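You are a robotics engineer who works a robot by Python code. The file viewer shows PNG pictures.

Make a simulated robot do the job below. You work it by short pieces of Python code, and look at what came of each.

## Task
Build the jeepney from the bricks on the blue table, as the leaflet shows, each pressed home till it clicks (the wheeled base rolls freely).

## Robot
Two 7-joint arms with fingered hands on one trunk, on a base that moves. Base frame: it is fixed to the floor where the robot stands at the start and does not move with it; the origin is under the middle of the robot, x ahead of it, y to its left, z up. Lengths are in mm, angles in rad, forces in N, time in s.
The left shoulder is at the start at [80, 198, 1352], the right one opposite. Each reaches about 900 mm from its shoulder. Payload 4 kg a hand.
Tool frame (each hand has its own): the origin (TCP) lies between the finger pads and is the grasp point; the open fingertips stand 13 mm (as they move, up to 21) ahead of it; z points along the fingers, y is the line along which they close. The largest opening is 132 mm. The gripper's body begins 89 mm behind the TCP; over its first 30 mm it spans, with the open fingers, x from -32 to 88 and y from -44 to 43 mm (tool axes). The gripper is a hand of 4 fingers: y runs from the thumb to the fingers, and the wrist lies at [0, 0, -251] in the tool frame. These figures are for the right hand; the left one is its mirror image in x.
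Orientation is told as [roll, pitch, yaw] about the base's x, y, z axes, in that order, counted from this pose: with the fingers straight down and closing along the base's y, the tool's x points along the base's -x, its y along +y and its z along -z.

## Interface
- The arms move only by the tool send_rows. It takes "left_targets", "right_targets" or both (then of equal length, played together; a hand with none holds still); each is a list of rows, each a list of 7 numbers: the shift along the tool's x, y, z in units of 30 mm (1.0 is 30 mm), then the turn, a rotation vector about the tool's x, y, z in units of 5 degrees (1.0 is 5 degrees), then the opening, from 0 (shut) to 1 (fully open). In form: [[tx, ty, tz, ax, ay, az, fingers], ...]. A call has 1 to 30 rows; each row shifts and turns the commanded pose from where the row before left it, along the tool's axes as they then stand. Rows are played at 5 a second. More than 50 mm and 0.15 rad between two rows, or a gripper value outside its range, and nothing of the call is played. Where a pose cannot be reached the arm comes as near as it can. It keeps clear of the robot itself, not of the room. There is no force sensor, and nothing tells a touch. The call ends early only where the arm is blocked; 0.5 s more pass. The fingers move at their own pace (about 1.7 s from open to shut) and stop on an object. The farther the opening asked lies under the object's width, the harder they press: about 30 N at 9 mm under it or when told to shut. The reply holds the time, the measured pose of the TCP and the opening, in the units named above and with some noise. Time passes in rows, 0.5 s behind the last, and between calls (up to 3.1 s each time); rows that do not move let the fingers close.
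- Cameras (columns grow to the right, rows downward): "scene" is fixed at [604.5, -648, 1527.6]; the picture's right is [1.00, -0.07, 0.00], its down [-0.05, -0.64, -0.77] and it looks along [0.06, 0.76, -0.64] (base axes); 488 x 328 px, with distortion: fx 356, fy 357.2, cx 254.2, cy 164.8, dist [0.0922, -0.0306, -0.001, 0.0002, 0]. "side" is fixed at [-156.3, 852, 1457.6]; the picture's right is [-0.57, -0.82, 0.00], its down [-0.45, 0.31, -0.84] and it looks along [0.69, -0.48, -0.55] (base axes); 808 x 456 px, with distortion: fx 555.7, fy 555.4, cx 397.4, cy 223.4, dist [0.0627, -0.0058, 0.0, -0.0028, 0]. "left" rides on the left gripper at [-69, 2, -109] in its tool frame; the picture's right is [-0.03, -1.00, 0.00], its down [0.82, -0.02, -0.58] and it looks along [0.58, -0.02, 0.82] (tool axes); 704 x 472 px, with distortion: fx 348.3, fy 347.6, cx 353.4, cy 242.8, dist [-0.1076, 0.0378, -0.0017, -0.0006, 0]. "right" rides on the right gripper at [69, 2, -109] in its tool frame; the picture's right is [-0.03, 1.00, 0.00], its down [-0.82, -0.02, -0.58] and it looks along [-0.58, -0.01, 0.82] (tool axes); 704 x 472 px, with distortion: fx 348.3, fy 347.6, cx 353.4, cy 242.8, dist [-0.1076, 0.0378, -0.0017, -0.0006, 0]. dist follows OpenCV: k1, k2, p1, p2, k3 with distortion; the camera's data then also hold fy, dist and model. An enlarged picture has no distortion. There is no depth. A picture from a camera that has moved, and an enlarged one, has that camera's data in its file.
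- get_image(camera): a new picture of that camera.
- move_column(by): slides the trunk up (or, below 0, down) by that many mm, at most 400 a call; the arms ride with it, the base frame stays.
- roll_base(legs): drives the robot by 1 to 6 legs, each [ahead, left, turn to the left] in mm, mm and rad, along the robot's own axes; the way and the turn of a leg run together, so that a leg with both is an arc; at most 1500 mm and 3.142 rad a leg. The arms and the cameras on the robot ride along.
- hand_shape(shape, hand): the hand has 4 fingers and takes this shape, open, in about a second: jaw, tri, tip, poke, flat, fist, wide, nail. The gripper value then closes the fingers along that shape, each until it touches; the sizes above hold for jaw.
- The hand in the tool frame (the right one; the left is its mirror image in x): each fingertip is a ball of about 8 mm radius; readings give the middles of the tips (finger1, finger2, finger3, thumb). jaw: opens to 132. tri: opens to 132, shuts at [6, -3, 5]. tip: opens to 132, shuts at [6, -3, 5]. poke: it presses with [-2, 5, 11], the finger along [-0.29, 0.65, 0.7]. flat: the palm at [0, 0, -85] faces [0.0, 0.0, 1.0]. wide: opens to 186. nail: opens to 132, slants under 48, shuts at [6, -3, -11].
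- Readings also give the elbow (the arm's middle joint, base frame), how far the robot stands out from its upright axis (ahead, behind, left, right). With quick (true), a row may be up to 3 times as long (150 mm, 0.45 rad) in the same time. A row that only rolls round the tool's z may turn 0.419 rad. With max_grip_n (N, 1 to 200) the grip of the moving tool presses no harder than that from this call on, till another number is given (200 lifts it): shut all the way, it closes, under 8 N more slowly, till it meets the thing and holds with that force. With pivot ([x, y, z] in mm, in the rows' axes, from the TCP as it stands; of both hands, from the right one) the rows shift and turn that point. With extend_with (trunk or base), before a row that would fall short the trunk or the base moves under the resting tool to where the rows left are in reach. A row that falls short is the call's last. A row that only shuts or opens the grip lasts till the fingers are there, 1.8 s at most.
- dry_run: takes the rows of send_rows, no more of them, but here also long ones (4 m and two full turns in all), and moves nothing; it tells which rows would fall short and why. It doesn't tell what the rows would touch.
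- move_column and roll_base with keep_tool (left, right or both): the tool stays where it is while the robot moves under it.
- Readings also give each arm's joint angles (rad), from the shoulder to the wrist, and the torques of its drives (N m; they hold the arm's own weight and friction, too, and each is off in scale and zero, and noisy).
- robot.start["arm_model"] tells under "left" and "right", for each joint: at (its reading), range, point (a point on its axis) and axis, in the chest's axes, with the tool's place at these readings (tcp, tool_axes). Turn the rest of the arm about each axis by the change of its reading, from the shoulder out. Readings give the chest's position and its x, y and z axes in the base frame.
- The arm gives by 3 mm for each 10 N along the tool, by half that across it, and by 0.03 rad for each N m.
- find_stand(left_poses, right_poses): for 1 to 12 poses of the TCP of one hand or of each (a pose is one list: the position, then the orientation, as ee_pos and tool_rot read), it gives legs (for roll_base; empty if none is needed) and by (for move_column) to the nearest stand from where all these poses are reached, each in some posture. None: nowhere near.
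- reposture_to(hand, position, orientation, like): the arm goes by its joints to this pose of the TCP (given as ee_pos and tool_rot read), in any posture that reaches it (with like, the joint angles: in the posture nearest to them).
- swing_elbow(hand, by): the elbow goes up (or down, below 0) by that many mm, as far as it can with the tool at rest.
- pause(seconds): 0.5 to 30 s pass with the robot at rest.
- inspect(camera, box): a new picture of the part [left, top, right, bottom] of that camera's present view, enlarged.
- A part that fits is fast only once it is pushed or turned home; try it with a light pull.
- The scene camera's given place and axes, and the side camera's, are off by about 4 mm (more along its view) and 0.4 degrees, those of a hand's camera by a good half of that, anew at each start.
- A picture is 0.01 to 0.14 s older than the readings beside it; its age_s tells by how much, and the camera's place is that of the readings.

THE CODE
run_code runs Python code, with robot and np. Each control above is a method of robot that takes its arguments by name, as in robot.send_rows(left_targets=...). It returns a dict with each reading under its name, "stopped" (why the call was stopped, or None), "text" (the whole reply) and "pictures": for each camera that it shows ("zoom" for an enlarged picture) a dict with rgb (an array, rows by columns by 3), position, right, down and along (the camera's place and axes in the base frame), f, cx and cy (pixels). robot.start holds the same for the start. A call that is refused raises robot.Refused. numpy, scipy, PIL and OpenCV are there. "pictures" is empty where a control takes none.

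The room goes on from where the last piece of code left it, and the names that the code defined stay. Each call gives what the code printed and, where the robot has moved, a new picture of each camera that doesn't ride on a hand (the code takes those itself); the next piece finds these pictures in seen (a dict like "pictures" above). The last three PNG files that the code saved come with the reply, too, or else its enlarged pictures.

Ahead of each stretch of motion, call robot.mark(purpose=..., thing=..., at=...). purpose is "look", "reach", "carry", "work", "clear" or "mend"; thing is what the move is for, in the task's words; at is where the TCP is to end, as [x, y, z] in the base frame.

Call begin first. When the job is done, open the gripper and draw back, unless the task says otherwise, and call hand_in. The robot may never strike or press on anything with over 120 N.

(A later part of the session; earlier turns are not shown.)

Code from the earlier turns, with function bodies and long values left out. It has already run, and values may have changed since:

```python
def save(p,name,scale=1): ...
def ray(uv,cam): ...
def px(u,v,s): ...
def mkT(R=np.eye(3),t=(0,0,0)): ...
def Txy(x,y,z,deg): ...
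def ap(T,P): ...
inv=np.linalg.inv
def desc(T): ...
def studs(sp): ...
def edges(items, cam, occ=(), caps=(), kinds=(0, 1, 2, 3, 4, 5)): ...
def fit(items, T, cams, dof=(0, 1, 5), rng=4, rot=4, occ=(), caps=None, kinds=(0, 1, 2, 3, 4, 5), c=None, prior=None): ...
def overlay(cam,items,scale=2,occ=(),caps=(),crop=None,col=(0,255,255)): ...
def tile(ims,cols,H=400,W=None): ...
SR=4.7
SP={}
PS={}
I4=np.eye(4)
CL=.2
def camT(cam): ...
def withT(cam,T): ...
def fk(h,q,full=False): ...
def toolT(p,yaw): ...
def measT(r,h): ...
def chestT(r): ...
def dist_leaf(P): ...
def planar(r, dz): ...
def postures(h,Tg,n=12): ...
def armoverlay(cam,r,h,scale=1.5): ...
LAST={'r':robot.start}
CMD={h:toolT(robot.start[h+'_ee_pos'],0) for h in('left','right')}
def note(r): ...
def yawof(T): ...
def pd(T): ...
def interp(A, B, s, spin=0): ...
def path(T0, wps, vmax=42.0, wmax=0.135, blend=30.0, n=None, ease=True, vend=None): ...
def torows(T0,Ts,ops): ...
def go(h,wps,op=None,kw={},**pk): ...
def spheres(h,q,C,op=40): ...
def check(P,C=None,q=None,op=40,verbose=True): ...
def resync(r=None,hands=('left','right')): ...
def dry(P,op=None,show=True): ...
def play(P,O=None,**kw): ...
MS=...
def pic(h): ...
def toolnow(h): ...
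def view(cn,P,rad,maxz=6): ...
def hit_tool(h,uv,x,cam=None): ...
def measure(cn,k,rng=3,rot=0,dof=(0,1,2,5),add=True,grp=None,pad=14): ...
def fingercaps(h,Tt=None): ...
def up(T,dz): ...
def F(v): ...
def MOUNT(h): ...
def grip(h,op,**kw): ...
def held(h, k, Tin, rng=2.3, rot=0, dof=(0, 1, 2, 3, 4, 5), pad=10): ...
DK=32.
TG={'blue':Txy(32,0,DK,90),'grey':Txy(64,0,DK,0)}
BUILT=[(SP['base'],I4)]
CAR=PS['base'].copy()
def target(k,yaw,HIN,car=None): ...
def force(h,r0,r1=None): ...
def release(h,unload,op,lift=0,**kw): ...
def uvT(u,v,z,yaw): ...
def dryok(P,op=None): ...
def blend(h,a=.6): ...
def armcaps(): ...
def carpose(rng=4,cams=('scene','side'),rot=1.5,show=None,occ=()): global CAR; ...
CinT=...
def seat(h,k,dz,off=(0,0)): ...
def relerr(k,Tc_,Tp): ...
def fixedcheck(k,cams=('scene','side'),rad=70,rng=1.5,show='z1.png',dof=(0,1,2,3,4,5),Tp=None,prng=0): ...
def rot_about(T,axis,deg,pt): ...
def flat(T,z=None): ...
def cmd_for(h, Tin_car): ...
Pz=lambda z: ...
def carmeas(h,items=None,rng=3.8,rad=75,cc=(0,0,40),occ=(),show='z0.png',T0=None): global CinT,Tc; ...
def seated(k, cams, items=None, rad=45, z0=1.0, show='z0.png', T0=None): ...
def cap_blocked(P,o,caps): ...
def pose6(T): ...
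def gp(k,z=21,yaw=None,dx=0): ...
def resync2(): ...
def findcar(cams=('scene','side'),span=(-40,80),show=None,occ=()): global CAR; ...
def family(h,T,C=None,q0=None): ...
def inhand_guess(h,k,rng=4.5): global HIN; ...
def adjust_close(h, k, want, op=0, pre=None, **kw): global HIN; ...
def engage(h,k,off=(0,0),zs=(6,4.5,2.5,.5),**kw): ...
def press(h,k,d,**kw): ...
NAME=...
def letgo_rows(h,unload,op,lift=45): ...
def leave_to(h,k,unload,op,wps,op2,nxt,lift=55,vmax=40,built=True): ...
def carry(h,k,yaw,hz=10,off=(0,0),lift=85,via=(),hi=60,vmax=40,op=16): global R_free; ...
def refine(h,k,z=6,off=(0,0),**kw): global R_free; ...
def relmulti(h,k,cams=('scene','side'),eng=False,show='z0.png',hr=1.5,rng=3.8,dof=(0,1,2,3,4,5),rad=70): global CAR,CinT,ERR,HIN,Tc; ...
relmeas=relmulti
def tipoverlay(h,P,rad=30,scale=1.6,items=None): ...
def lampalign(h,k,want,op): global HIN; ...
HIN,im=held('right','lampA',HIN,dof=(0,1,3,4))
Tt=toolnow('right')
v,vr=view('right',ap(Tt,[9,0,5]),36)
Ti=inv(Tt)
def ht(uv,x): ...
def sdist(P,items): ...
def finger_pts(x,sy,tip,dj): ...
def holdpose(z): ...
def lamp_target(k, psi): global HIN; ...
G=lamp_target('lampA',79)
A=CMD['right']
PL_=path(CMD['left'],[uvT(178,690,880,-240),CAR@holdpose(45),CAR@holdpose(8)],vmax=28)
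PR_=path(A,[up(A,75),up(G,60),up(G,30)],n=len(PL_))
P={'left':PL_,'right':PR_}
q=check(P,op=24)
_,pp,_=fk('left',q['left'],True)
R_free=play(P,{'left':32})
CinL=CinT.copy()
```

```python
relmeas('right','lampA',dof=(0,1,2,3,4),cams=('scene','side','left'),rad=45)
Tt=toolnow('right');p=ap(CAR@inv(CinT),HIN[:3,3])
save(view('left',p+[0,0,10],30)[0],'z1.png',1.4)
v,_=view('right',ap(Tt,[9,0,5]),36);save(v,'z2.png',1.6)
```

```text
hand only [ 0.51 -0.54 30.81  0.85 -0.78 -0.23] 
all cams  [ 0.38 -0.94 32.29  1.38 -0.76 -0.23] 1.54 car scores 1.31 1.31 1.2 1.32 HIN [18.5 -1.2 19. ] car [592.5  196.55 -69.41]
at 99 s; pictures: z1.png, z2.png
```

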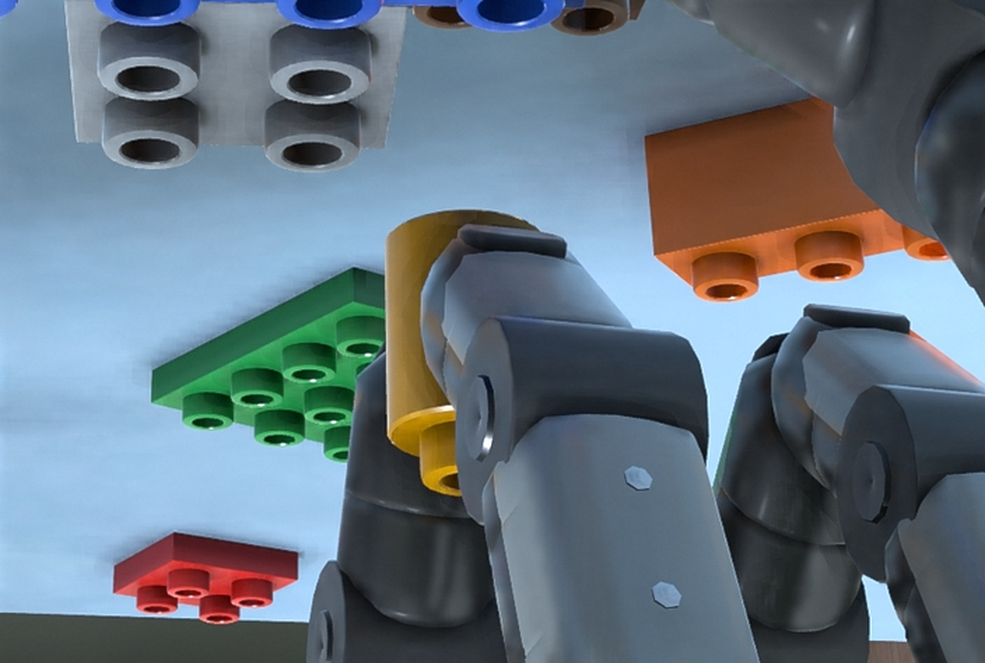

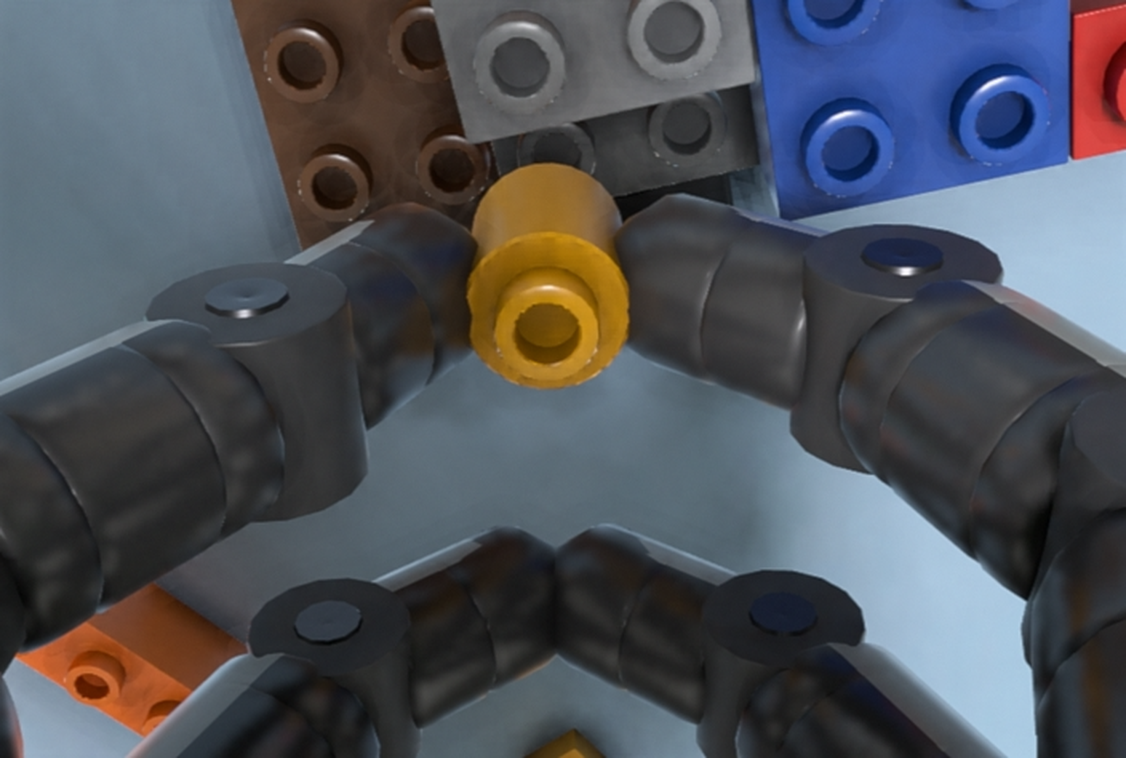

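```python
print(ht([px(903,256,1.6)],27.5))
for lean in (0,2,3,4,6):
  for th in (5,10,15,20):
    out=[]
    for zs in (3.3,1.5):
        T=toolT([72,24,DK+zs+19.1],90-th)@mkT(t=(-18,0,0));T=rot_about(T,[0,1,0],lean,[72,24,DK+zs])
        out+=[sdist(ap(T,finger_pts(18,sy,(12.8,5),(29.5,-9))),BUILT).min()-8.2 for sy in(1,-1)]
    print(lean,th,np.array(out))
```

```text
[[ 27.5  -11.61  85.73]]
0 5 [-3.37  0.44 -4.62  0.44]
0 10 [-2.63 -0.53 -3.66 -0.53]
0 15 [-1.73 -1.51 -3.08 -1.51]
0 20 [-1.32 -2.5  -2.76 -2.5 ]
2 5 [-2.2   0.73 -3.45  0.73]
2 10 [-1.51 -0.22 -2.6  -0.22]
2 15 [-0.76 -1.17 -2.04 -1.17]
2 20 [-0.37 -2.13 -1.71 -2.13]
3 5 [-1.61  0.88 -2.87  0.88]
3 10 [-0.94 -0.06 -2.06 -0.06]
3 15 [-0.27 -1.   -1.51 -1.  ]
3 20 [ 0.11 -1.95 -1.19 -1.95]
4 5 [-1.02  1.02 -2.28  1.02]
4 10 [-0.38  0.1  -1.5   0.1 ]
4 15 [ 0.21 -0.83 -0.99 -0.83]
4 20 [ 0.59 -1.76 -0.66 -1.76]
6 5 [ 0.15  1.32 -1.09  1.32]
6 10 [ 0.76  0.42 -0.38  0.42]
6 15 [ 1.19 -0.48  0.06 -0.48]
6 20 [ 1.55 -1.39  0.38 -1.39]
at 99 s; pictures: none, as the robot has not moved
```

```python
LEAN={}
def seat(h,k,dz,off=(0,0)):
    T=TG[k]
    if k in LEAN: T=rot_about(T,[0,1,0],LEAN[k],T[:3,3])
    return CMD[h]@CinT@mkT(t=(off[0],off[1],dz))@T@inv(HIN)
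LEAN['lampA']=4
HL=lambda z: CMD['left']@CinL@holdpose(z)@mkT(t=(0,-1.1,0))
robot.mark(purpose='work',thing='wheeled base (hold it down)',at=F(HL(0)[:3,3]))
R0L=LAST['r']
r=play({'left':[HL(z) for z in (4.5,2.5,1,-.5,-2)],'right':[seat('right','lampA',z,(x,y)) for z,x,y in((27,.5,1.5),(21,.5,1.8),(15,.5,1.8),(11,.3,1.5),(8,.2,1.2))]});R_free=r
print('F left',force('left',R0L))
relmeas('right','lampA',dof=(0,1,2,3,4),cams=('scene','side','left'),rad=45)
```

```text
left at [573.2  242.5  823.9   -0.11  20.11 110.7 ] err [-0.73 -0.16  0.99 -0.31  0.24  0.17] w 31.6 t 100.5
right at [660.3  139.7  807.1    4.01   1.66   9.68] err [-0.14 -1.64 -1.74 -0.11 -0.25 -0.26] w 6.5 t 100.5
F left [ 1.03  0.37 -5.36]
hand only [-1.87  1.27  7.43 -0.98  3.75  0.07] 
all cams  [-2.    1.46  8.36  0.47  4.09  0.02] 1.44 car scores 1.34 1.36 1.17 1.34 HIN [18.35 -1.22 19.39] car [593.22 194.5  -69.46]
at 101 s; pictures: scene, side
```

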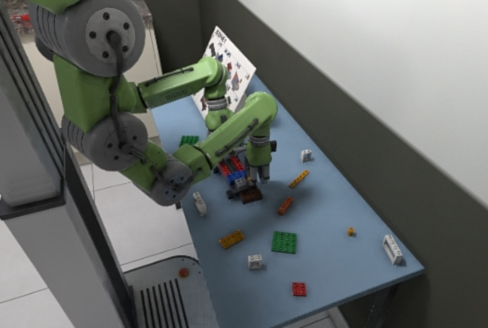

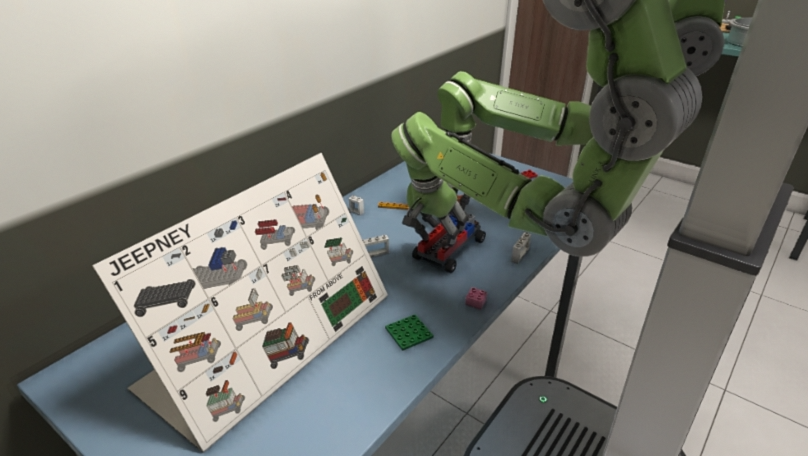

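```python
_tile=tile
def tile(ims,cols,H=400,W=None):
    W=W or H
    if cols*W>1900: cols=2
    return _tile(ims,cols,H,W)
LK=dict(dof=(0,1,2,3,4),cams=('scene','side','left'),rad=45)
def seat(h,k,dz,off=(0,0),keep=None):
    T=TG[k]
    if k in LEAN: T=rot_about(T,[0,1,0],LEAN[k],T[:3,3])
    S=CMD[h]@CinT@mkT(t=(off[0],off[1],dz))@T@inv(HIN)
    if k in KEEPROT:
        p=ap(S,HIN[:3,3]);S=CMD[h].copy();S[:3,3]+=p-ap(S,HIN[:3,3])
    return S
KEEPROT={'lampA'}
refine('right','lampA',6,(0,.3),**LK)
```

```text
right at [660.1  138.5  805.4    4.01   1.66   9.68] err [ 0.05 -0.56 -1.09 -0.11 -0.25 -0.26] w 6.5 t 101.3
hand only [-0.43  1.36  4.29 -0.06  4.27  0.05] 
all cams  [-0.41  0.9   5.7   0.24  4.27  0.04] 1.36 car scores 1.36 1.36 1.17 1.35 HIN [18.44 -1.2  19.43] car [593.24 194.45 -69.46]
at 101 s; pictures: scene, side, z0.png
```

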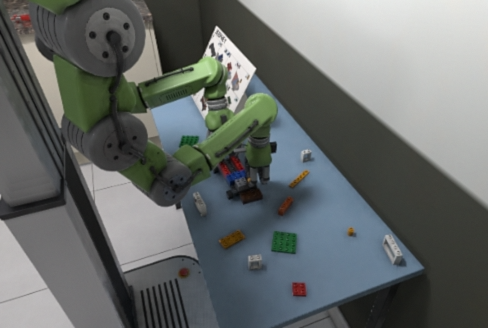

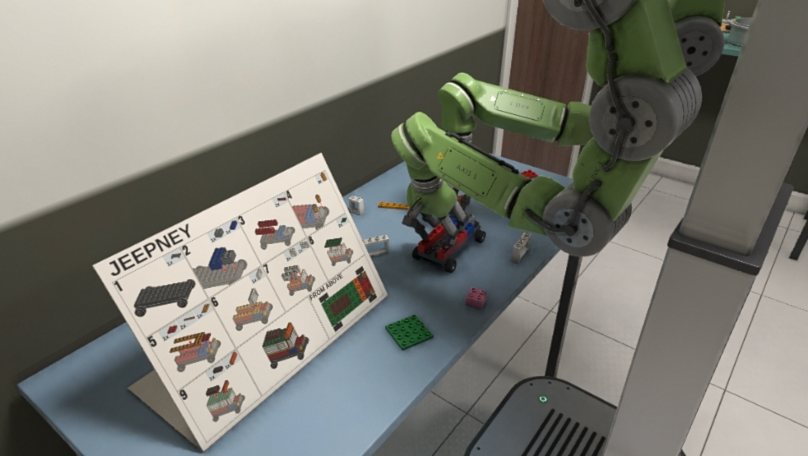

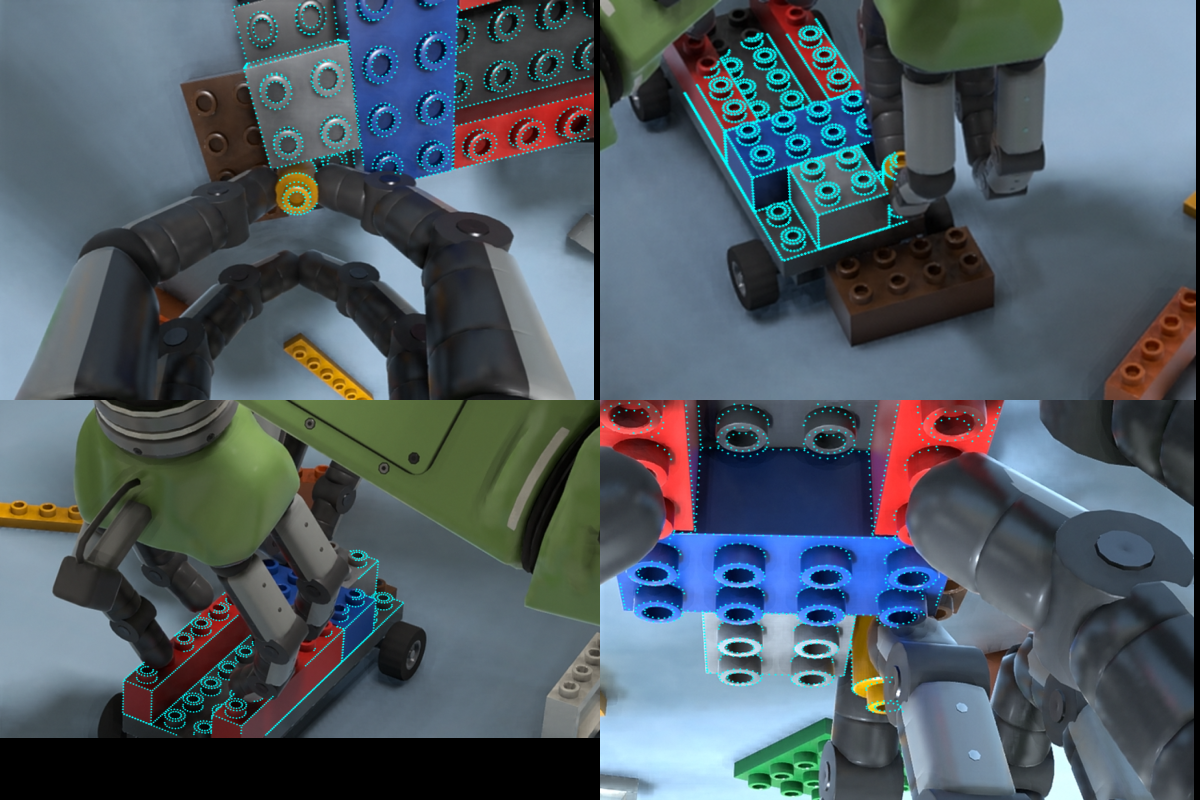

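```python
r=engage('right','lampA',(0,-.1),zs=(5.3,4.5,3,1.3),**LK)
save(view('right',ap(toolnow('right'),[18,0,5]),30)[0],'z1.png',1.3)
```

```text
right at [659.4  137.4  801.4    4.18   1.6    9.74] err [ 0.17 -0.91 -0.69  0.06 -0.31 -0.2 ] w 6.5 t 102.4
hand only [ 0.05 -0.17  2.68 -0.81  4.2   0.15] 
all cams  [-0.06  0.25  3.02  0.53  4.55  0.11] 1.45 car scores 1.37 1.36 1.2 1.37 HIN [18.32 -1.11 19.26] car [593.2  194.21 -69.58]
F [-0.97 -0.17 -4.21]
at 102 s; pictures: scene, side, z0.png, z1.png
```

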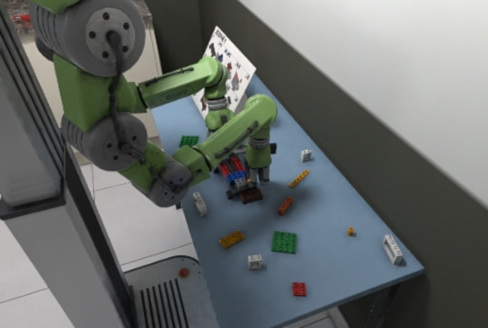

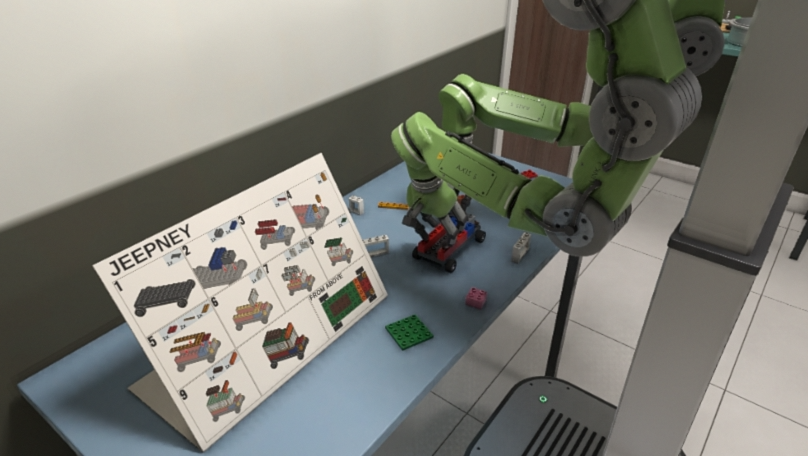

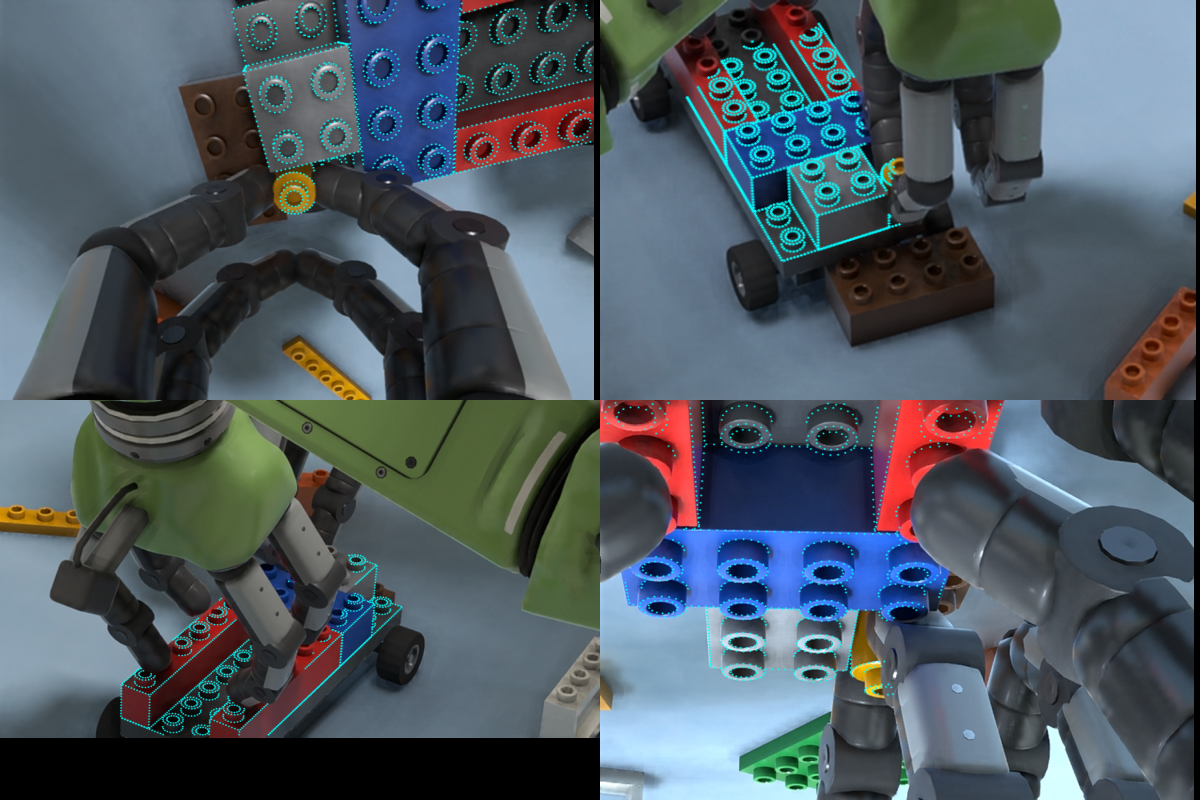

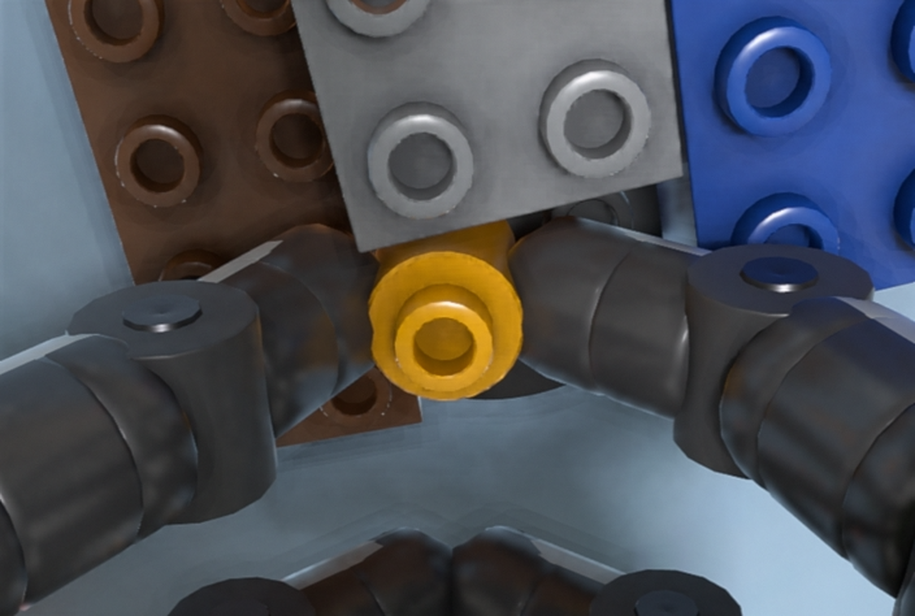

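```python
r=press('right','lampA',3.5,**LK)
```

```text
right at [659.3  138.1  801.6    4.53   1.78   9.68] err [ 0.07 -0.21  3.01  0.4  -0.14 -0.26] w 6.6 t 103.4
hand only [ 0.43  0.4   1.24 -2.29  5.18  0.27] 
all cams  [ 0.12 -0.03  2.1  -2.64  5.99  0.28] 1.42 car scores 1.38 1.37 1.17 1.42 HIN [19.28 -1.27 19.07] car [593.04 194.42 -69.63]
F [ 0.26 -0.17 -7.88] [[18.1, 13.2, 5.2], [-18.3, 5.5, 3.8], [-18.3, -4.7, 3.7], [17.7, -12.7, 5.5]]
at 103 s; pictures: scene, side, z0.png
```

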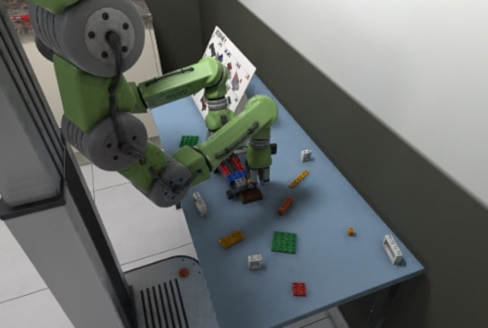

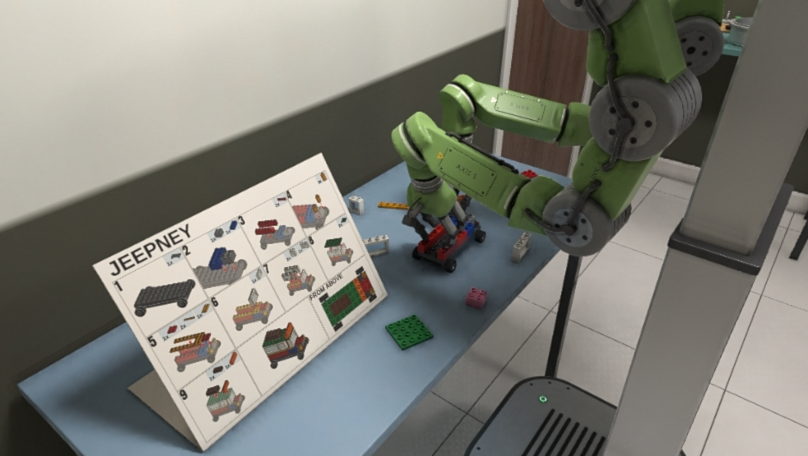

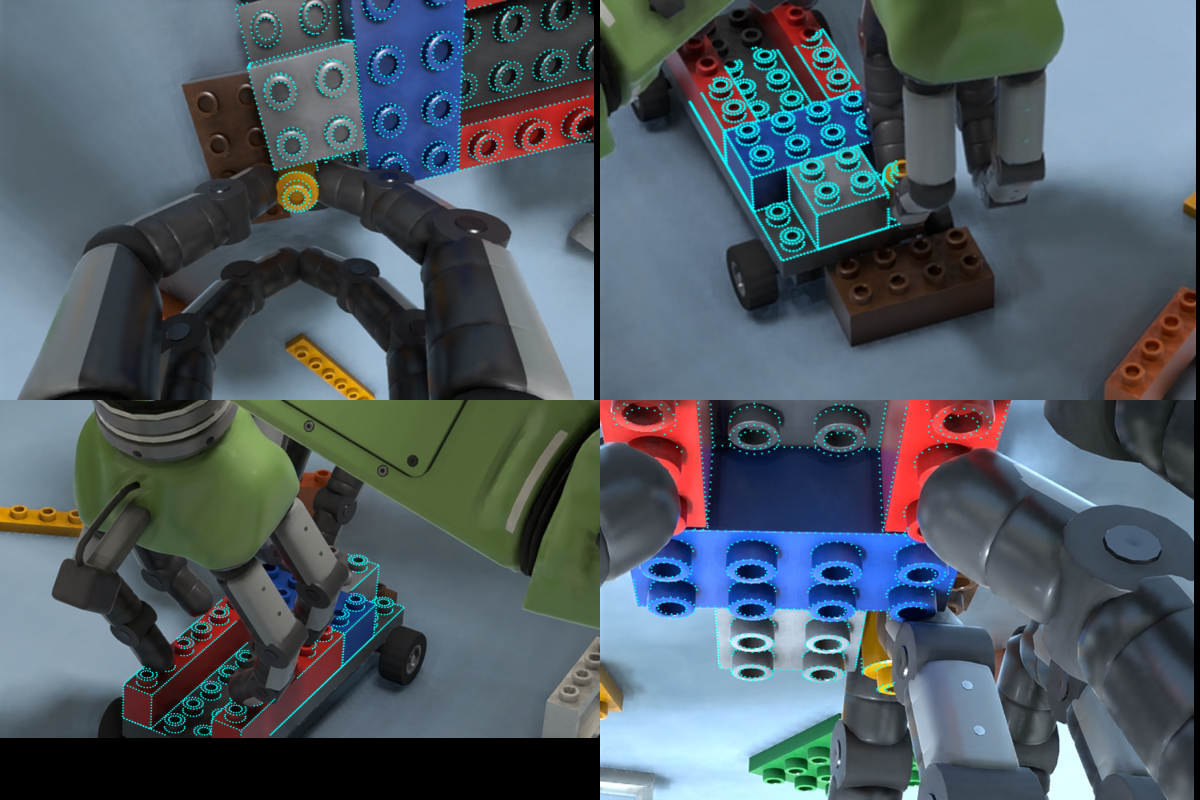

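```python
A=up(CMD['right'],4);ex=CAR[:3,0]
B=mkT(t=.8*ex)@up(A,1.5)
PT=lambda k,z,px_=18,psi=None: CMD['right']@CinT@toolT([TG[k][0,3],TG[k][1,3],DK+19.2+4.3+8+4.5+z],PSI[k])@mkT(t=(-px_-.5,1.3,0))
PSI={'lampA':79,'lampB':101}
robot.mark(purpose='work',thing=NAME['lampA'],at=F(ap(CAR,[72,42,68])))
r=play({'right':[up(CMD['right'],2),A,A,B,B,B,mkT(t=1.2*ex)@up(A,6),mkT(t=1.5*ex)@up(A,14),mkT(t=1.5*ex)@up(A,24)]},{'right':[0,0,18.5]})
BL=BUILT+[(SP['lampA'],up(TG['lampA'],2))]
carmeas('right',BUILT,cc=(60,10,50),show=None)
def loose(k,cams,z0=2,dof=(0,1,2,3,4),rad=35,show='z0.png',tilt=(0,0)):
    caps=armcaps();V=[];CP=[];cc=TG[k][:3,3];items=[b for b in BUILT if b[1] is not TG[k]]
    rel=up(TG[k],z0);rel=rot_about(rot_about(rel,[1,0,0],tilt[0],rel[:3,3]),[0,1,0],tilt[1],rel[:3,3])
    for c in cams:
        v=view(c,ap(CAR,cc+[0,0,SP[k][2]/2]),rad)[0]
        if len(edges([(sp,CAR@Tr) for sp,Tr in items],v,[(SP[k],CAR@rel)],caps)[0])<100: continue
        T,s=fit(items,CAR,[v],rng=3.8,rot=0,caps=[caps],c=cc,occ=[(SP[k],CAR@rel)])
        T,s=fit(items,T,[v],dof=(0,1,2,5) if c in MS else (0,1),rng=0,caps=[caps],c=cc,occ=[(SP[k],T@rel)])
        print(c,round(s,2),end='; ')
        if s>.95: V.append(withT(v,inv(T)@camT(v)));CP.append([(ap(inv(T),a),b) for a,b in caps])
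    best=None
    for z in sorted(set((0,z0,3.2))):
        Tp,s=fit([(SP[k],I4)],up(rel,z-z0),V,dof=dof,rng=0,occ=items,caps=CP,c=(0,0,0))
        Tp,s=fit([(SP[k],I4)],Tp,V,dof=dof,rng=0,occ=items,caps=CP)
        if best is None or s>best[1]: best=(Tp,s)
    print(k,relerr(k,I4,best[0]),round(best[1],2))
    if show: save(tile([overlay(a,items+[(SP[k],best[0])],1.3,caps=b) for a,b in zip(V,CP)],len(V),400,600),show)
    return best[0]
rel=loose('lampA',('right','left','scene'),tilt=(-1,4))
```

```text
right at [659.5  136.8  825.1    4.13   1.72   9.74] err [-0.25 -0.1  -1.49  0.   -0.2  -0.2 ] w 18.2 t 106.4
car moved [ 0.6  -2.38  1.75 -0.15 -0.01  0.21] 1.28 tool in car [77.48 42.81 76.49  4.21  1.52 79.19]
right 1.52; left 1.79; scene 1.35; lampA [-0.25  0.28  1.79  1.05 13.28 -0.08] 1.53
at 106 s; pictures: scene, side, z0.png
```

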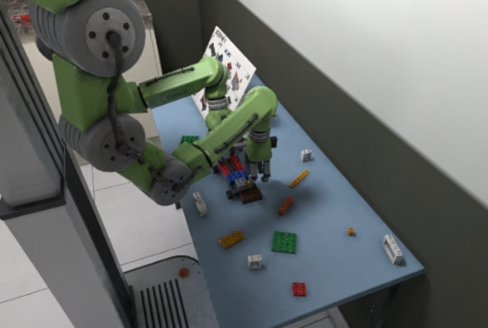

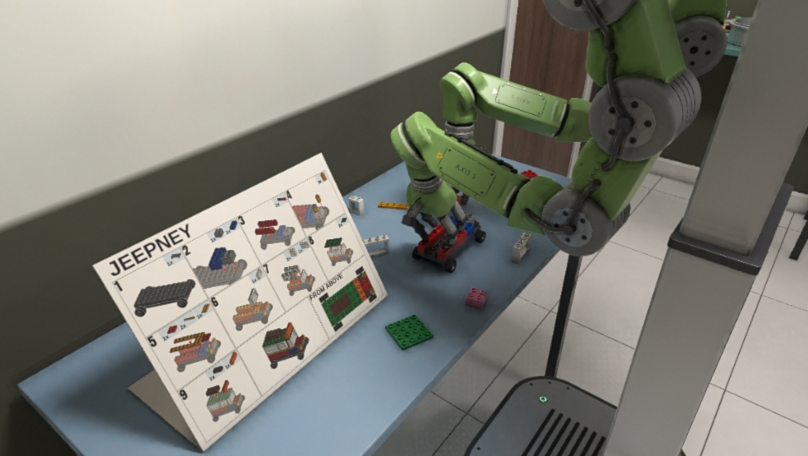

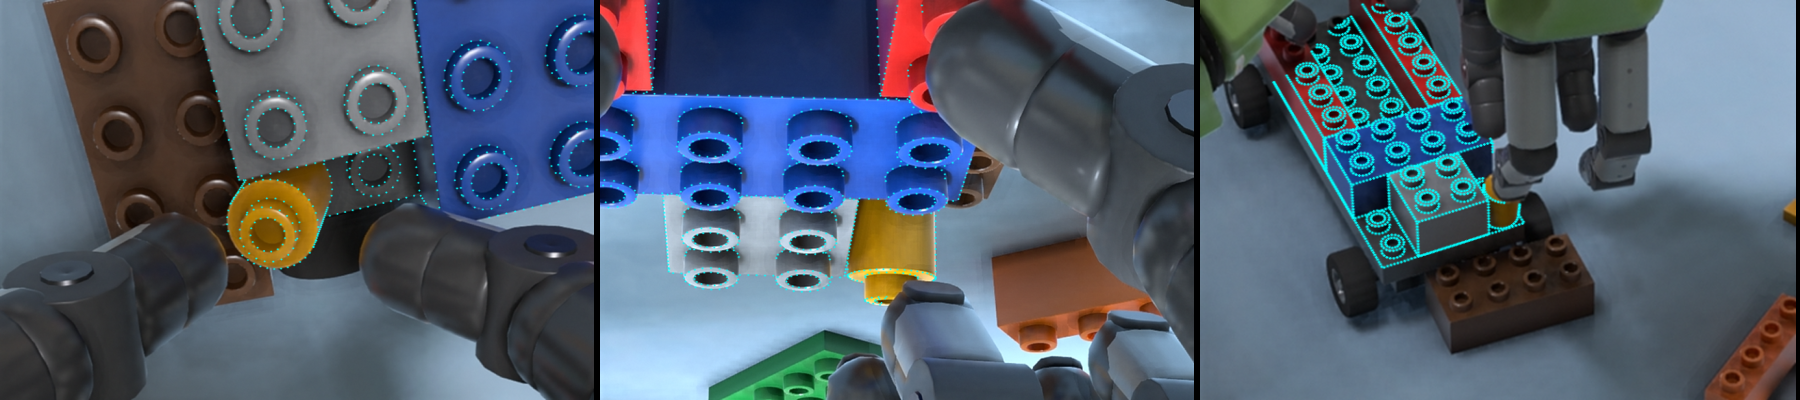

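```python
def PT(k,z,dx=0,dy=0,px_=18): return CMD['right']@CinT@toolT([TG[k][0,3]+dx,TG[k][1,3]+dy,DK+19.2+4.3+8+4.5+z],PSI[k])@mkT(t=(-px_-.5,1.3,0))
B=PT('lampA',7,5)
R_free=play({'right':[interp(CMD['right'],B,.5),B,B,B]},{'right':0});print(R_free['right_fingertips'])
carmeas('right',BUILT,cc=(60,10,50),show=None)
print('tips in car',ap(inv(CinT),np.array(R_free['right_fingertips'])[[0,3]]+[.5,-1.3,0]),'stud top',ap(rel,[0,0,23.5]))
save(view('left',ap(CAR,[72,24,58]),22)[0],'z1.png',1.2)
```

```text
right at [659.   133.2  823.7    0.06   0.4    9.63] err [-0.99 -1.9  -1.41  0.15  0.01 -0.13] w 0.0 t 107.7
[[17.9, 6.3, 6.0], [-18.1, 6.3, 5.7], [-18.8, -5.0, 4.3], [18.0, -5.2, 5.6]]
car moved [-0.08 -0.57  1.18 -0.02  0.03  0.2 ] 1.25 tool in car [79.35 41.72 75.31  0.11  0.3  79.07]
tips in car [[70.93 24.58 69.42]
 [82.2  22.3  69.8 ]] stud top [77.15 23.85 56.66]
at 108 s; pictures: scene, side, z1.png
```

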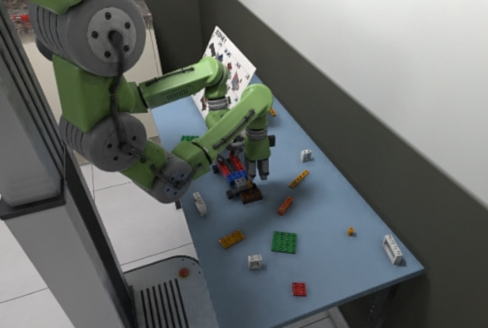

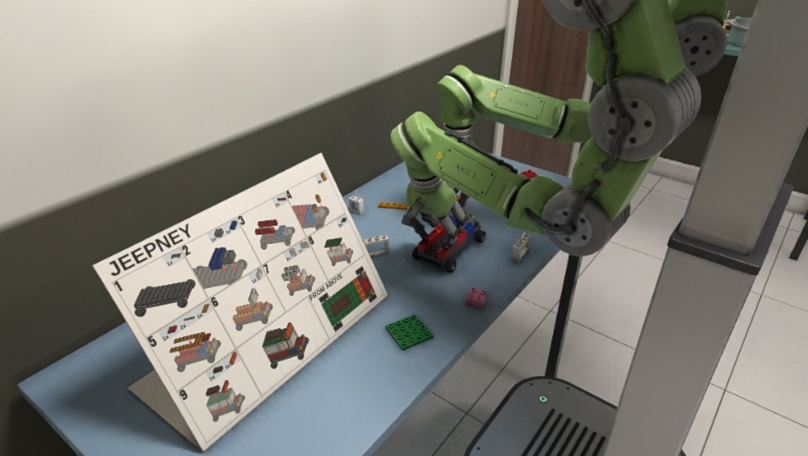

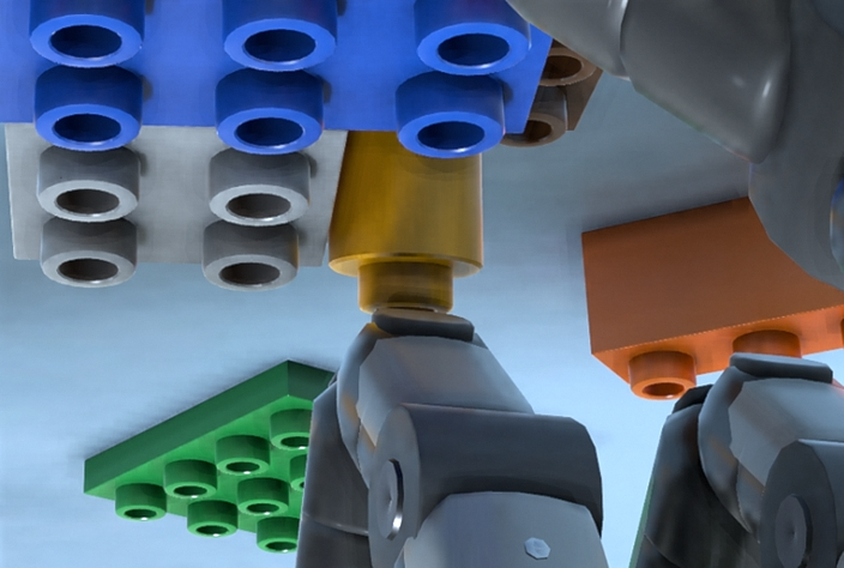

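```python
r=play({'right':[PT('lampA',z,dx,.4) for z,dx in ((5,5.2),(3,5),(2,3.5),(1,1.8),(0,.3),(-1.5,0))]});print('F',force('right',R_free))
rel=loose('lampA',('right','left','scene'),z0=1,tilt=(0,3))
save(view('left',ap(CAR,[72,24,52]),22)[0],'z1.png',1.2)
```

```text
right at [659.1  140.4  818.    -0.17  -0.11   9.51] err [-0.1   0.18  1.72  0.03 -0.2  -0.18] w 0.0 t 109.4
F [-0.61 -3.4  -2.64]
right 1.43; left 1.75; scene 1.33; lampA [ 0.04  0.15 -0.26 -0.08 -0.74 -0.09] 1.31
at 109 s; pictures: scene, side, z0.png, z1.png
```

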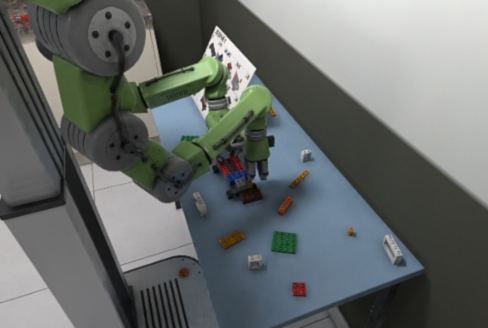

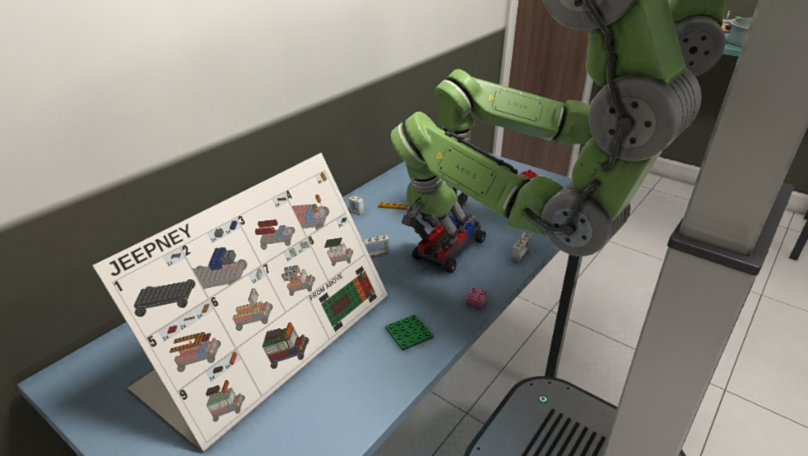

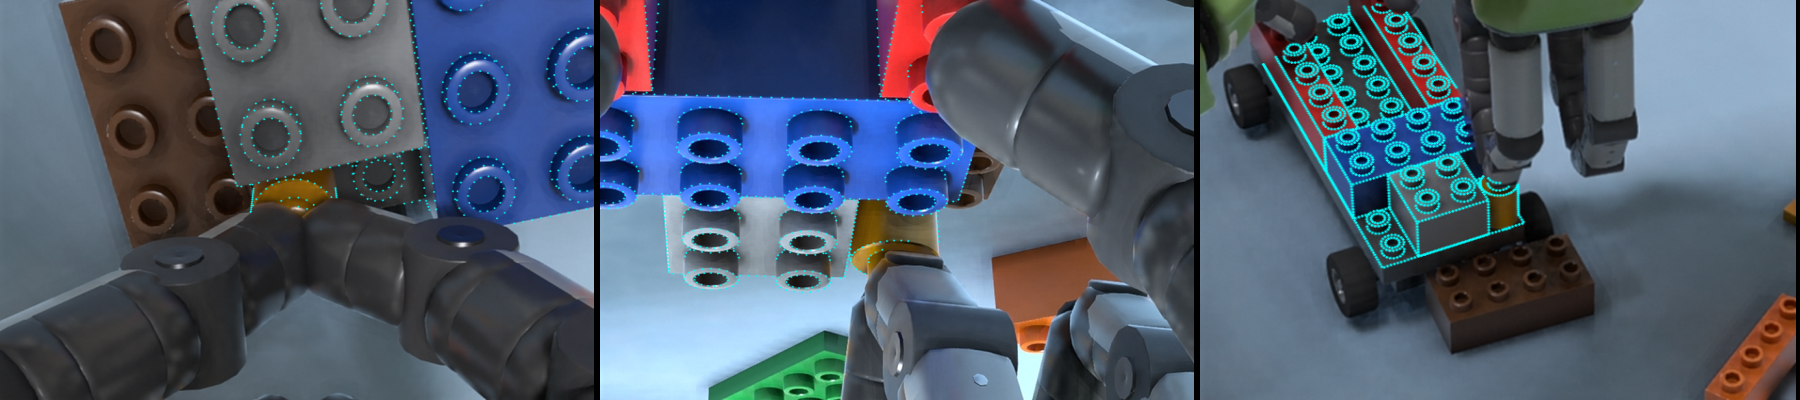

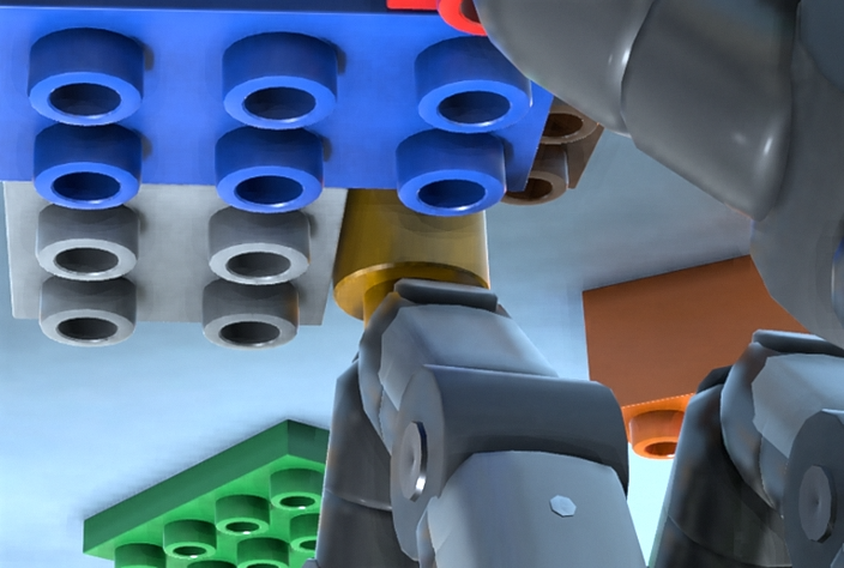

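```python
A=CMD['right'];r=play({'right':[up(A,-2),up(A,-4)]});print('F',force('right',R_free))
rel=loose('lampA',('right','left','scene'),z0=0,show=None)
G=gp('lampB',27,desc(CAR)[5]+101,dx=18.5)@mkT(t=(0,1.3,0))
A=up(CMD['right'],7);BUILT.append((SP['lampA'],TG['lampA']))
rest=[up(CMD['right'],3),A]+path(A,[up(A,35),up(G,70),G])
check({'right':rest},op=32)
robot.mark(purpose='reach',thing=NAME['lampB'],at=F(G[:3,3]))
if dry({'right':rest}):
    r=play({'right':rest},{'right':[0,0,0,34]});blend('right')
    T,im=measure('right','lampB',rng=4.5,dof=(0,1),add=False);HIN=inv(toolnow('right'))@T;print(HIN[:3,3],r['right_fingertips'],'by reading',ap(inv(measT(r,'right')),PS['lampB'][:3,3]))
    save(tipoverlay('right',ap(toolnow('right'),[-9,0,5]),42,items=[(SP['lampB'],T)]),'z0.png')
```

```text
right at [658.4  140.6  817.7   -0.06   0.     9.51] err [-0.8   0.38  5.42  0.14 -0.09 -0.18] w 0.0 t 110.3
F [  2.85   0.16 -13.53]
right 1.44; left 1.77; scene 1.33; lampA [ 0.    0.38 -0.28  0.8  -0.16 -0.  ] 1.34
{'leaf': 234.15, 'wall': 99.27, 'arms': 55.41, 'ik': 0.02, 'j7': 1.4} {'right': array([0.15, 0.35, 0.28, 0.91, 2.55, 1.85, 0.59])}
DRY: every row is in reach
right at [887.7  -50.5  776.8   -0.17  -0.11  31.28] err [-1.19 -0.09  1.   -0.17 -0.11 -0.09] w 33.4 t 114.1
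right lampB [-0.97  0.64 -2.01] [-0.97  0.64  0.   -2.01] 1.32
[-18.86  -2.08  27.99] [[18.2, 24.6, 4.2], [-18.0, 25.2, 4.8], [-18.1, -24.6, 5.1], [18.7, -25.7, 5.2]] by reading [-19.51  -1.73  28.05]
at 114 s; pictures: scene, side, z0.png
```

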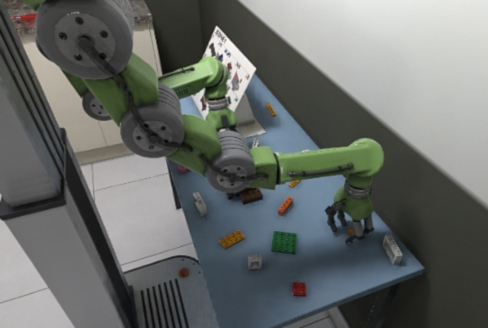

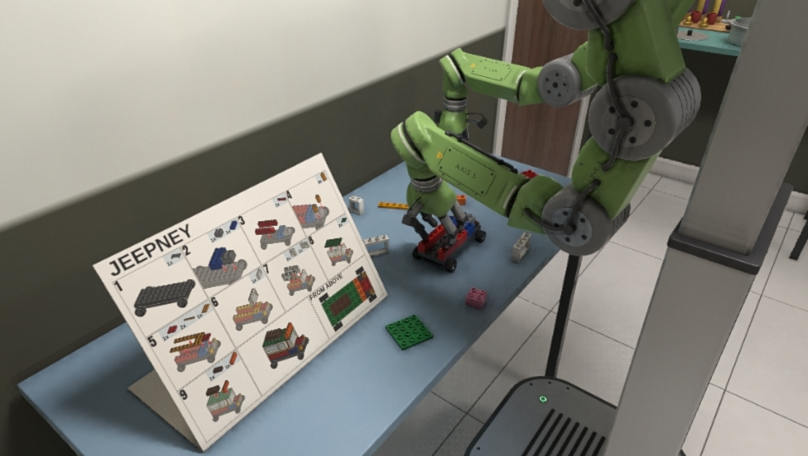

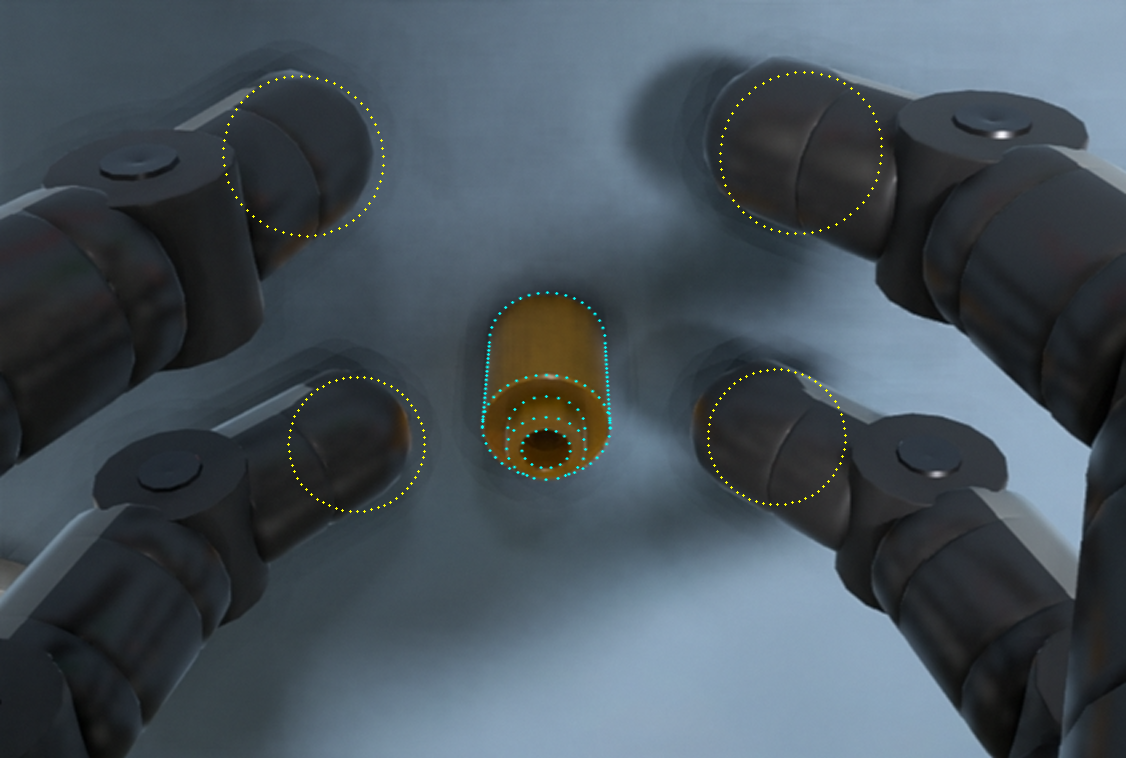

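```python
d=HIN[:3,3]-np.array([-17.5,-1.4,25.3]);A=CMD['right']@mkT(t=d);HIN=mkT(t=-d)@HIN
r=play({'right':[A,A]})
T,im=measure('right','lampB',rng=3,dof=(0,1),add=False);HIN=inv(toolnow('right'))@T;print(HIN[:3,3],'by reading',ap(inv(measT(r,'right')),PS['lampB'][:3,3]))
if abs(HIN[0,3]+17.6)<1.2 and abs(HIN[2,3]-25.3)<1.3:
    r=grip('right',0,max_grip_n=15);print(r['right_fingertips'])
    HIN,im=held('right','lampB',HIN,dof=(0,1,3,4))
save(tipoverlay('right',ap(toolnow('right'),[-9,0,5]),36,items=[(SP['lampB'],toolnow('right')@HIN)]),'z0.png')
save(view('scene',PS['lampB'][:3,3]+[0,0,20],30)[0],'z1.png',2)
```

```text
right at [889.6  -50.   772.9   -0.17  -0.11  31.28] err [ 0.04  0.04 -0.8  -0.09 -0.05 -0.01] w 33.4 t 114.8
right lampB [0.48 0.43 0.67] [0.48 0.43 0.   0.67] 1.3
[-18.41  -1.65  25.39] by reading [-17.63  -1.19  24.14]
right at [889.5  -50.1  772.9   -0.17  -0.11  31.28] err [-0.06 -0.06 -0.8  -0.09 -0.05 -0.01] w 4.1 t 116.7
[[17.2, 5.1, 3.6], [-18.0, 11.8, 4.8], [-17.5, -13.5, 4.8], [17.7, -4.2, 4.2]]
lampB in hand [-19.17  -2.12  25.4 ] [ 179.36   -0.6  -145.01] 1.52
at 117 s; pictures: scene, side, z0.png, z1.png
```

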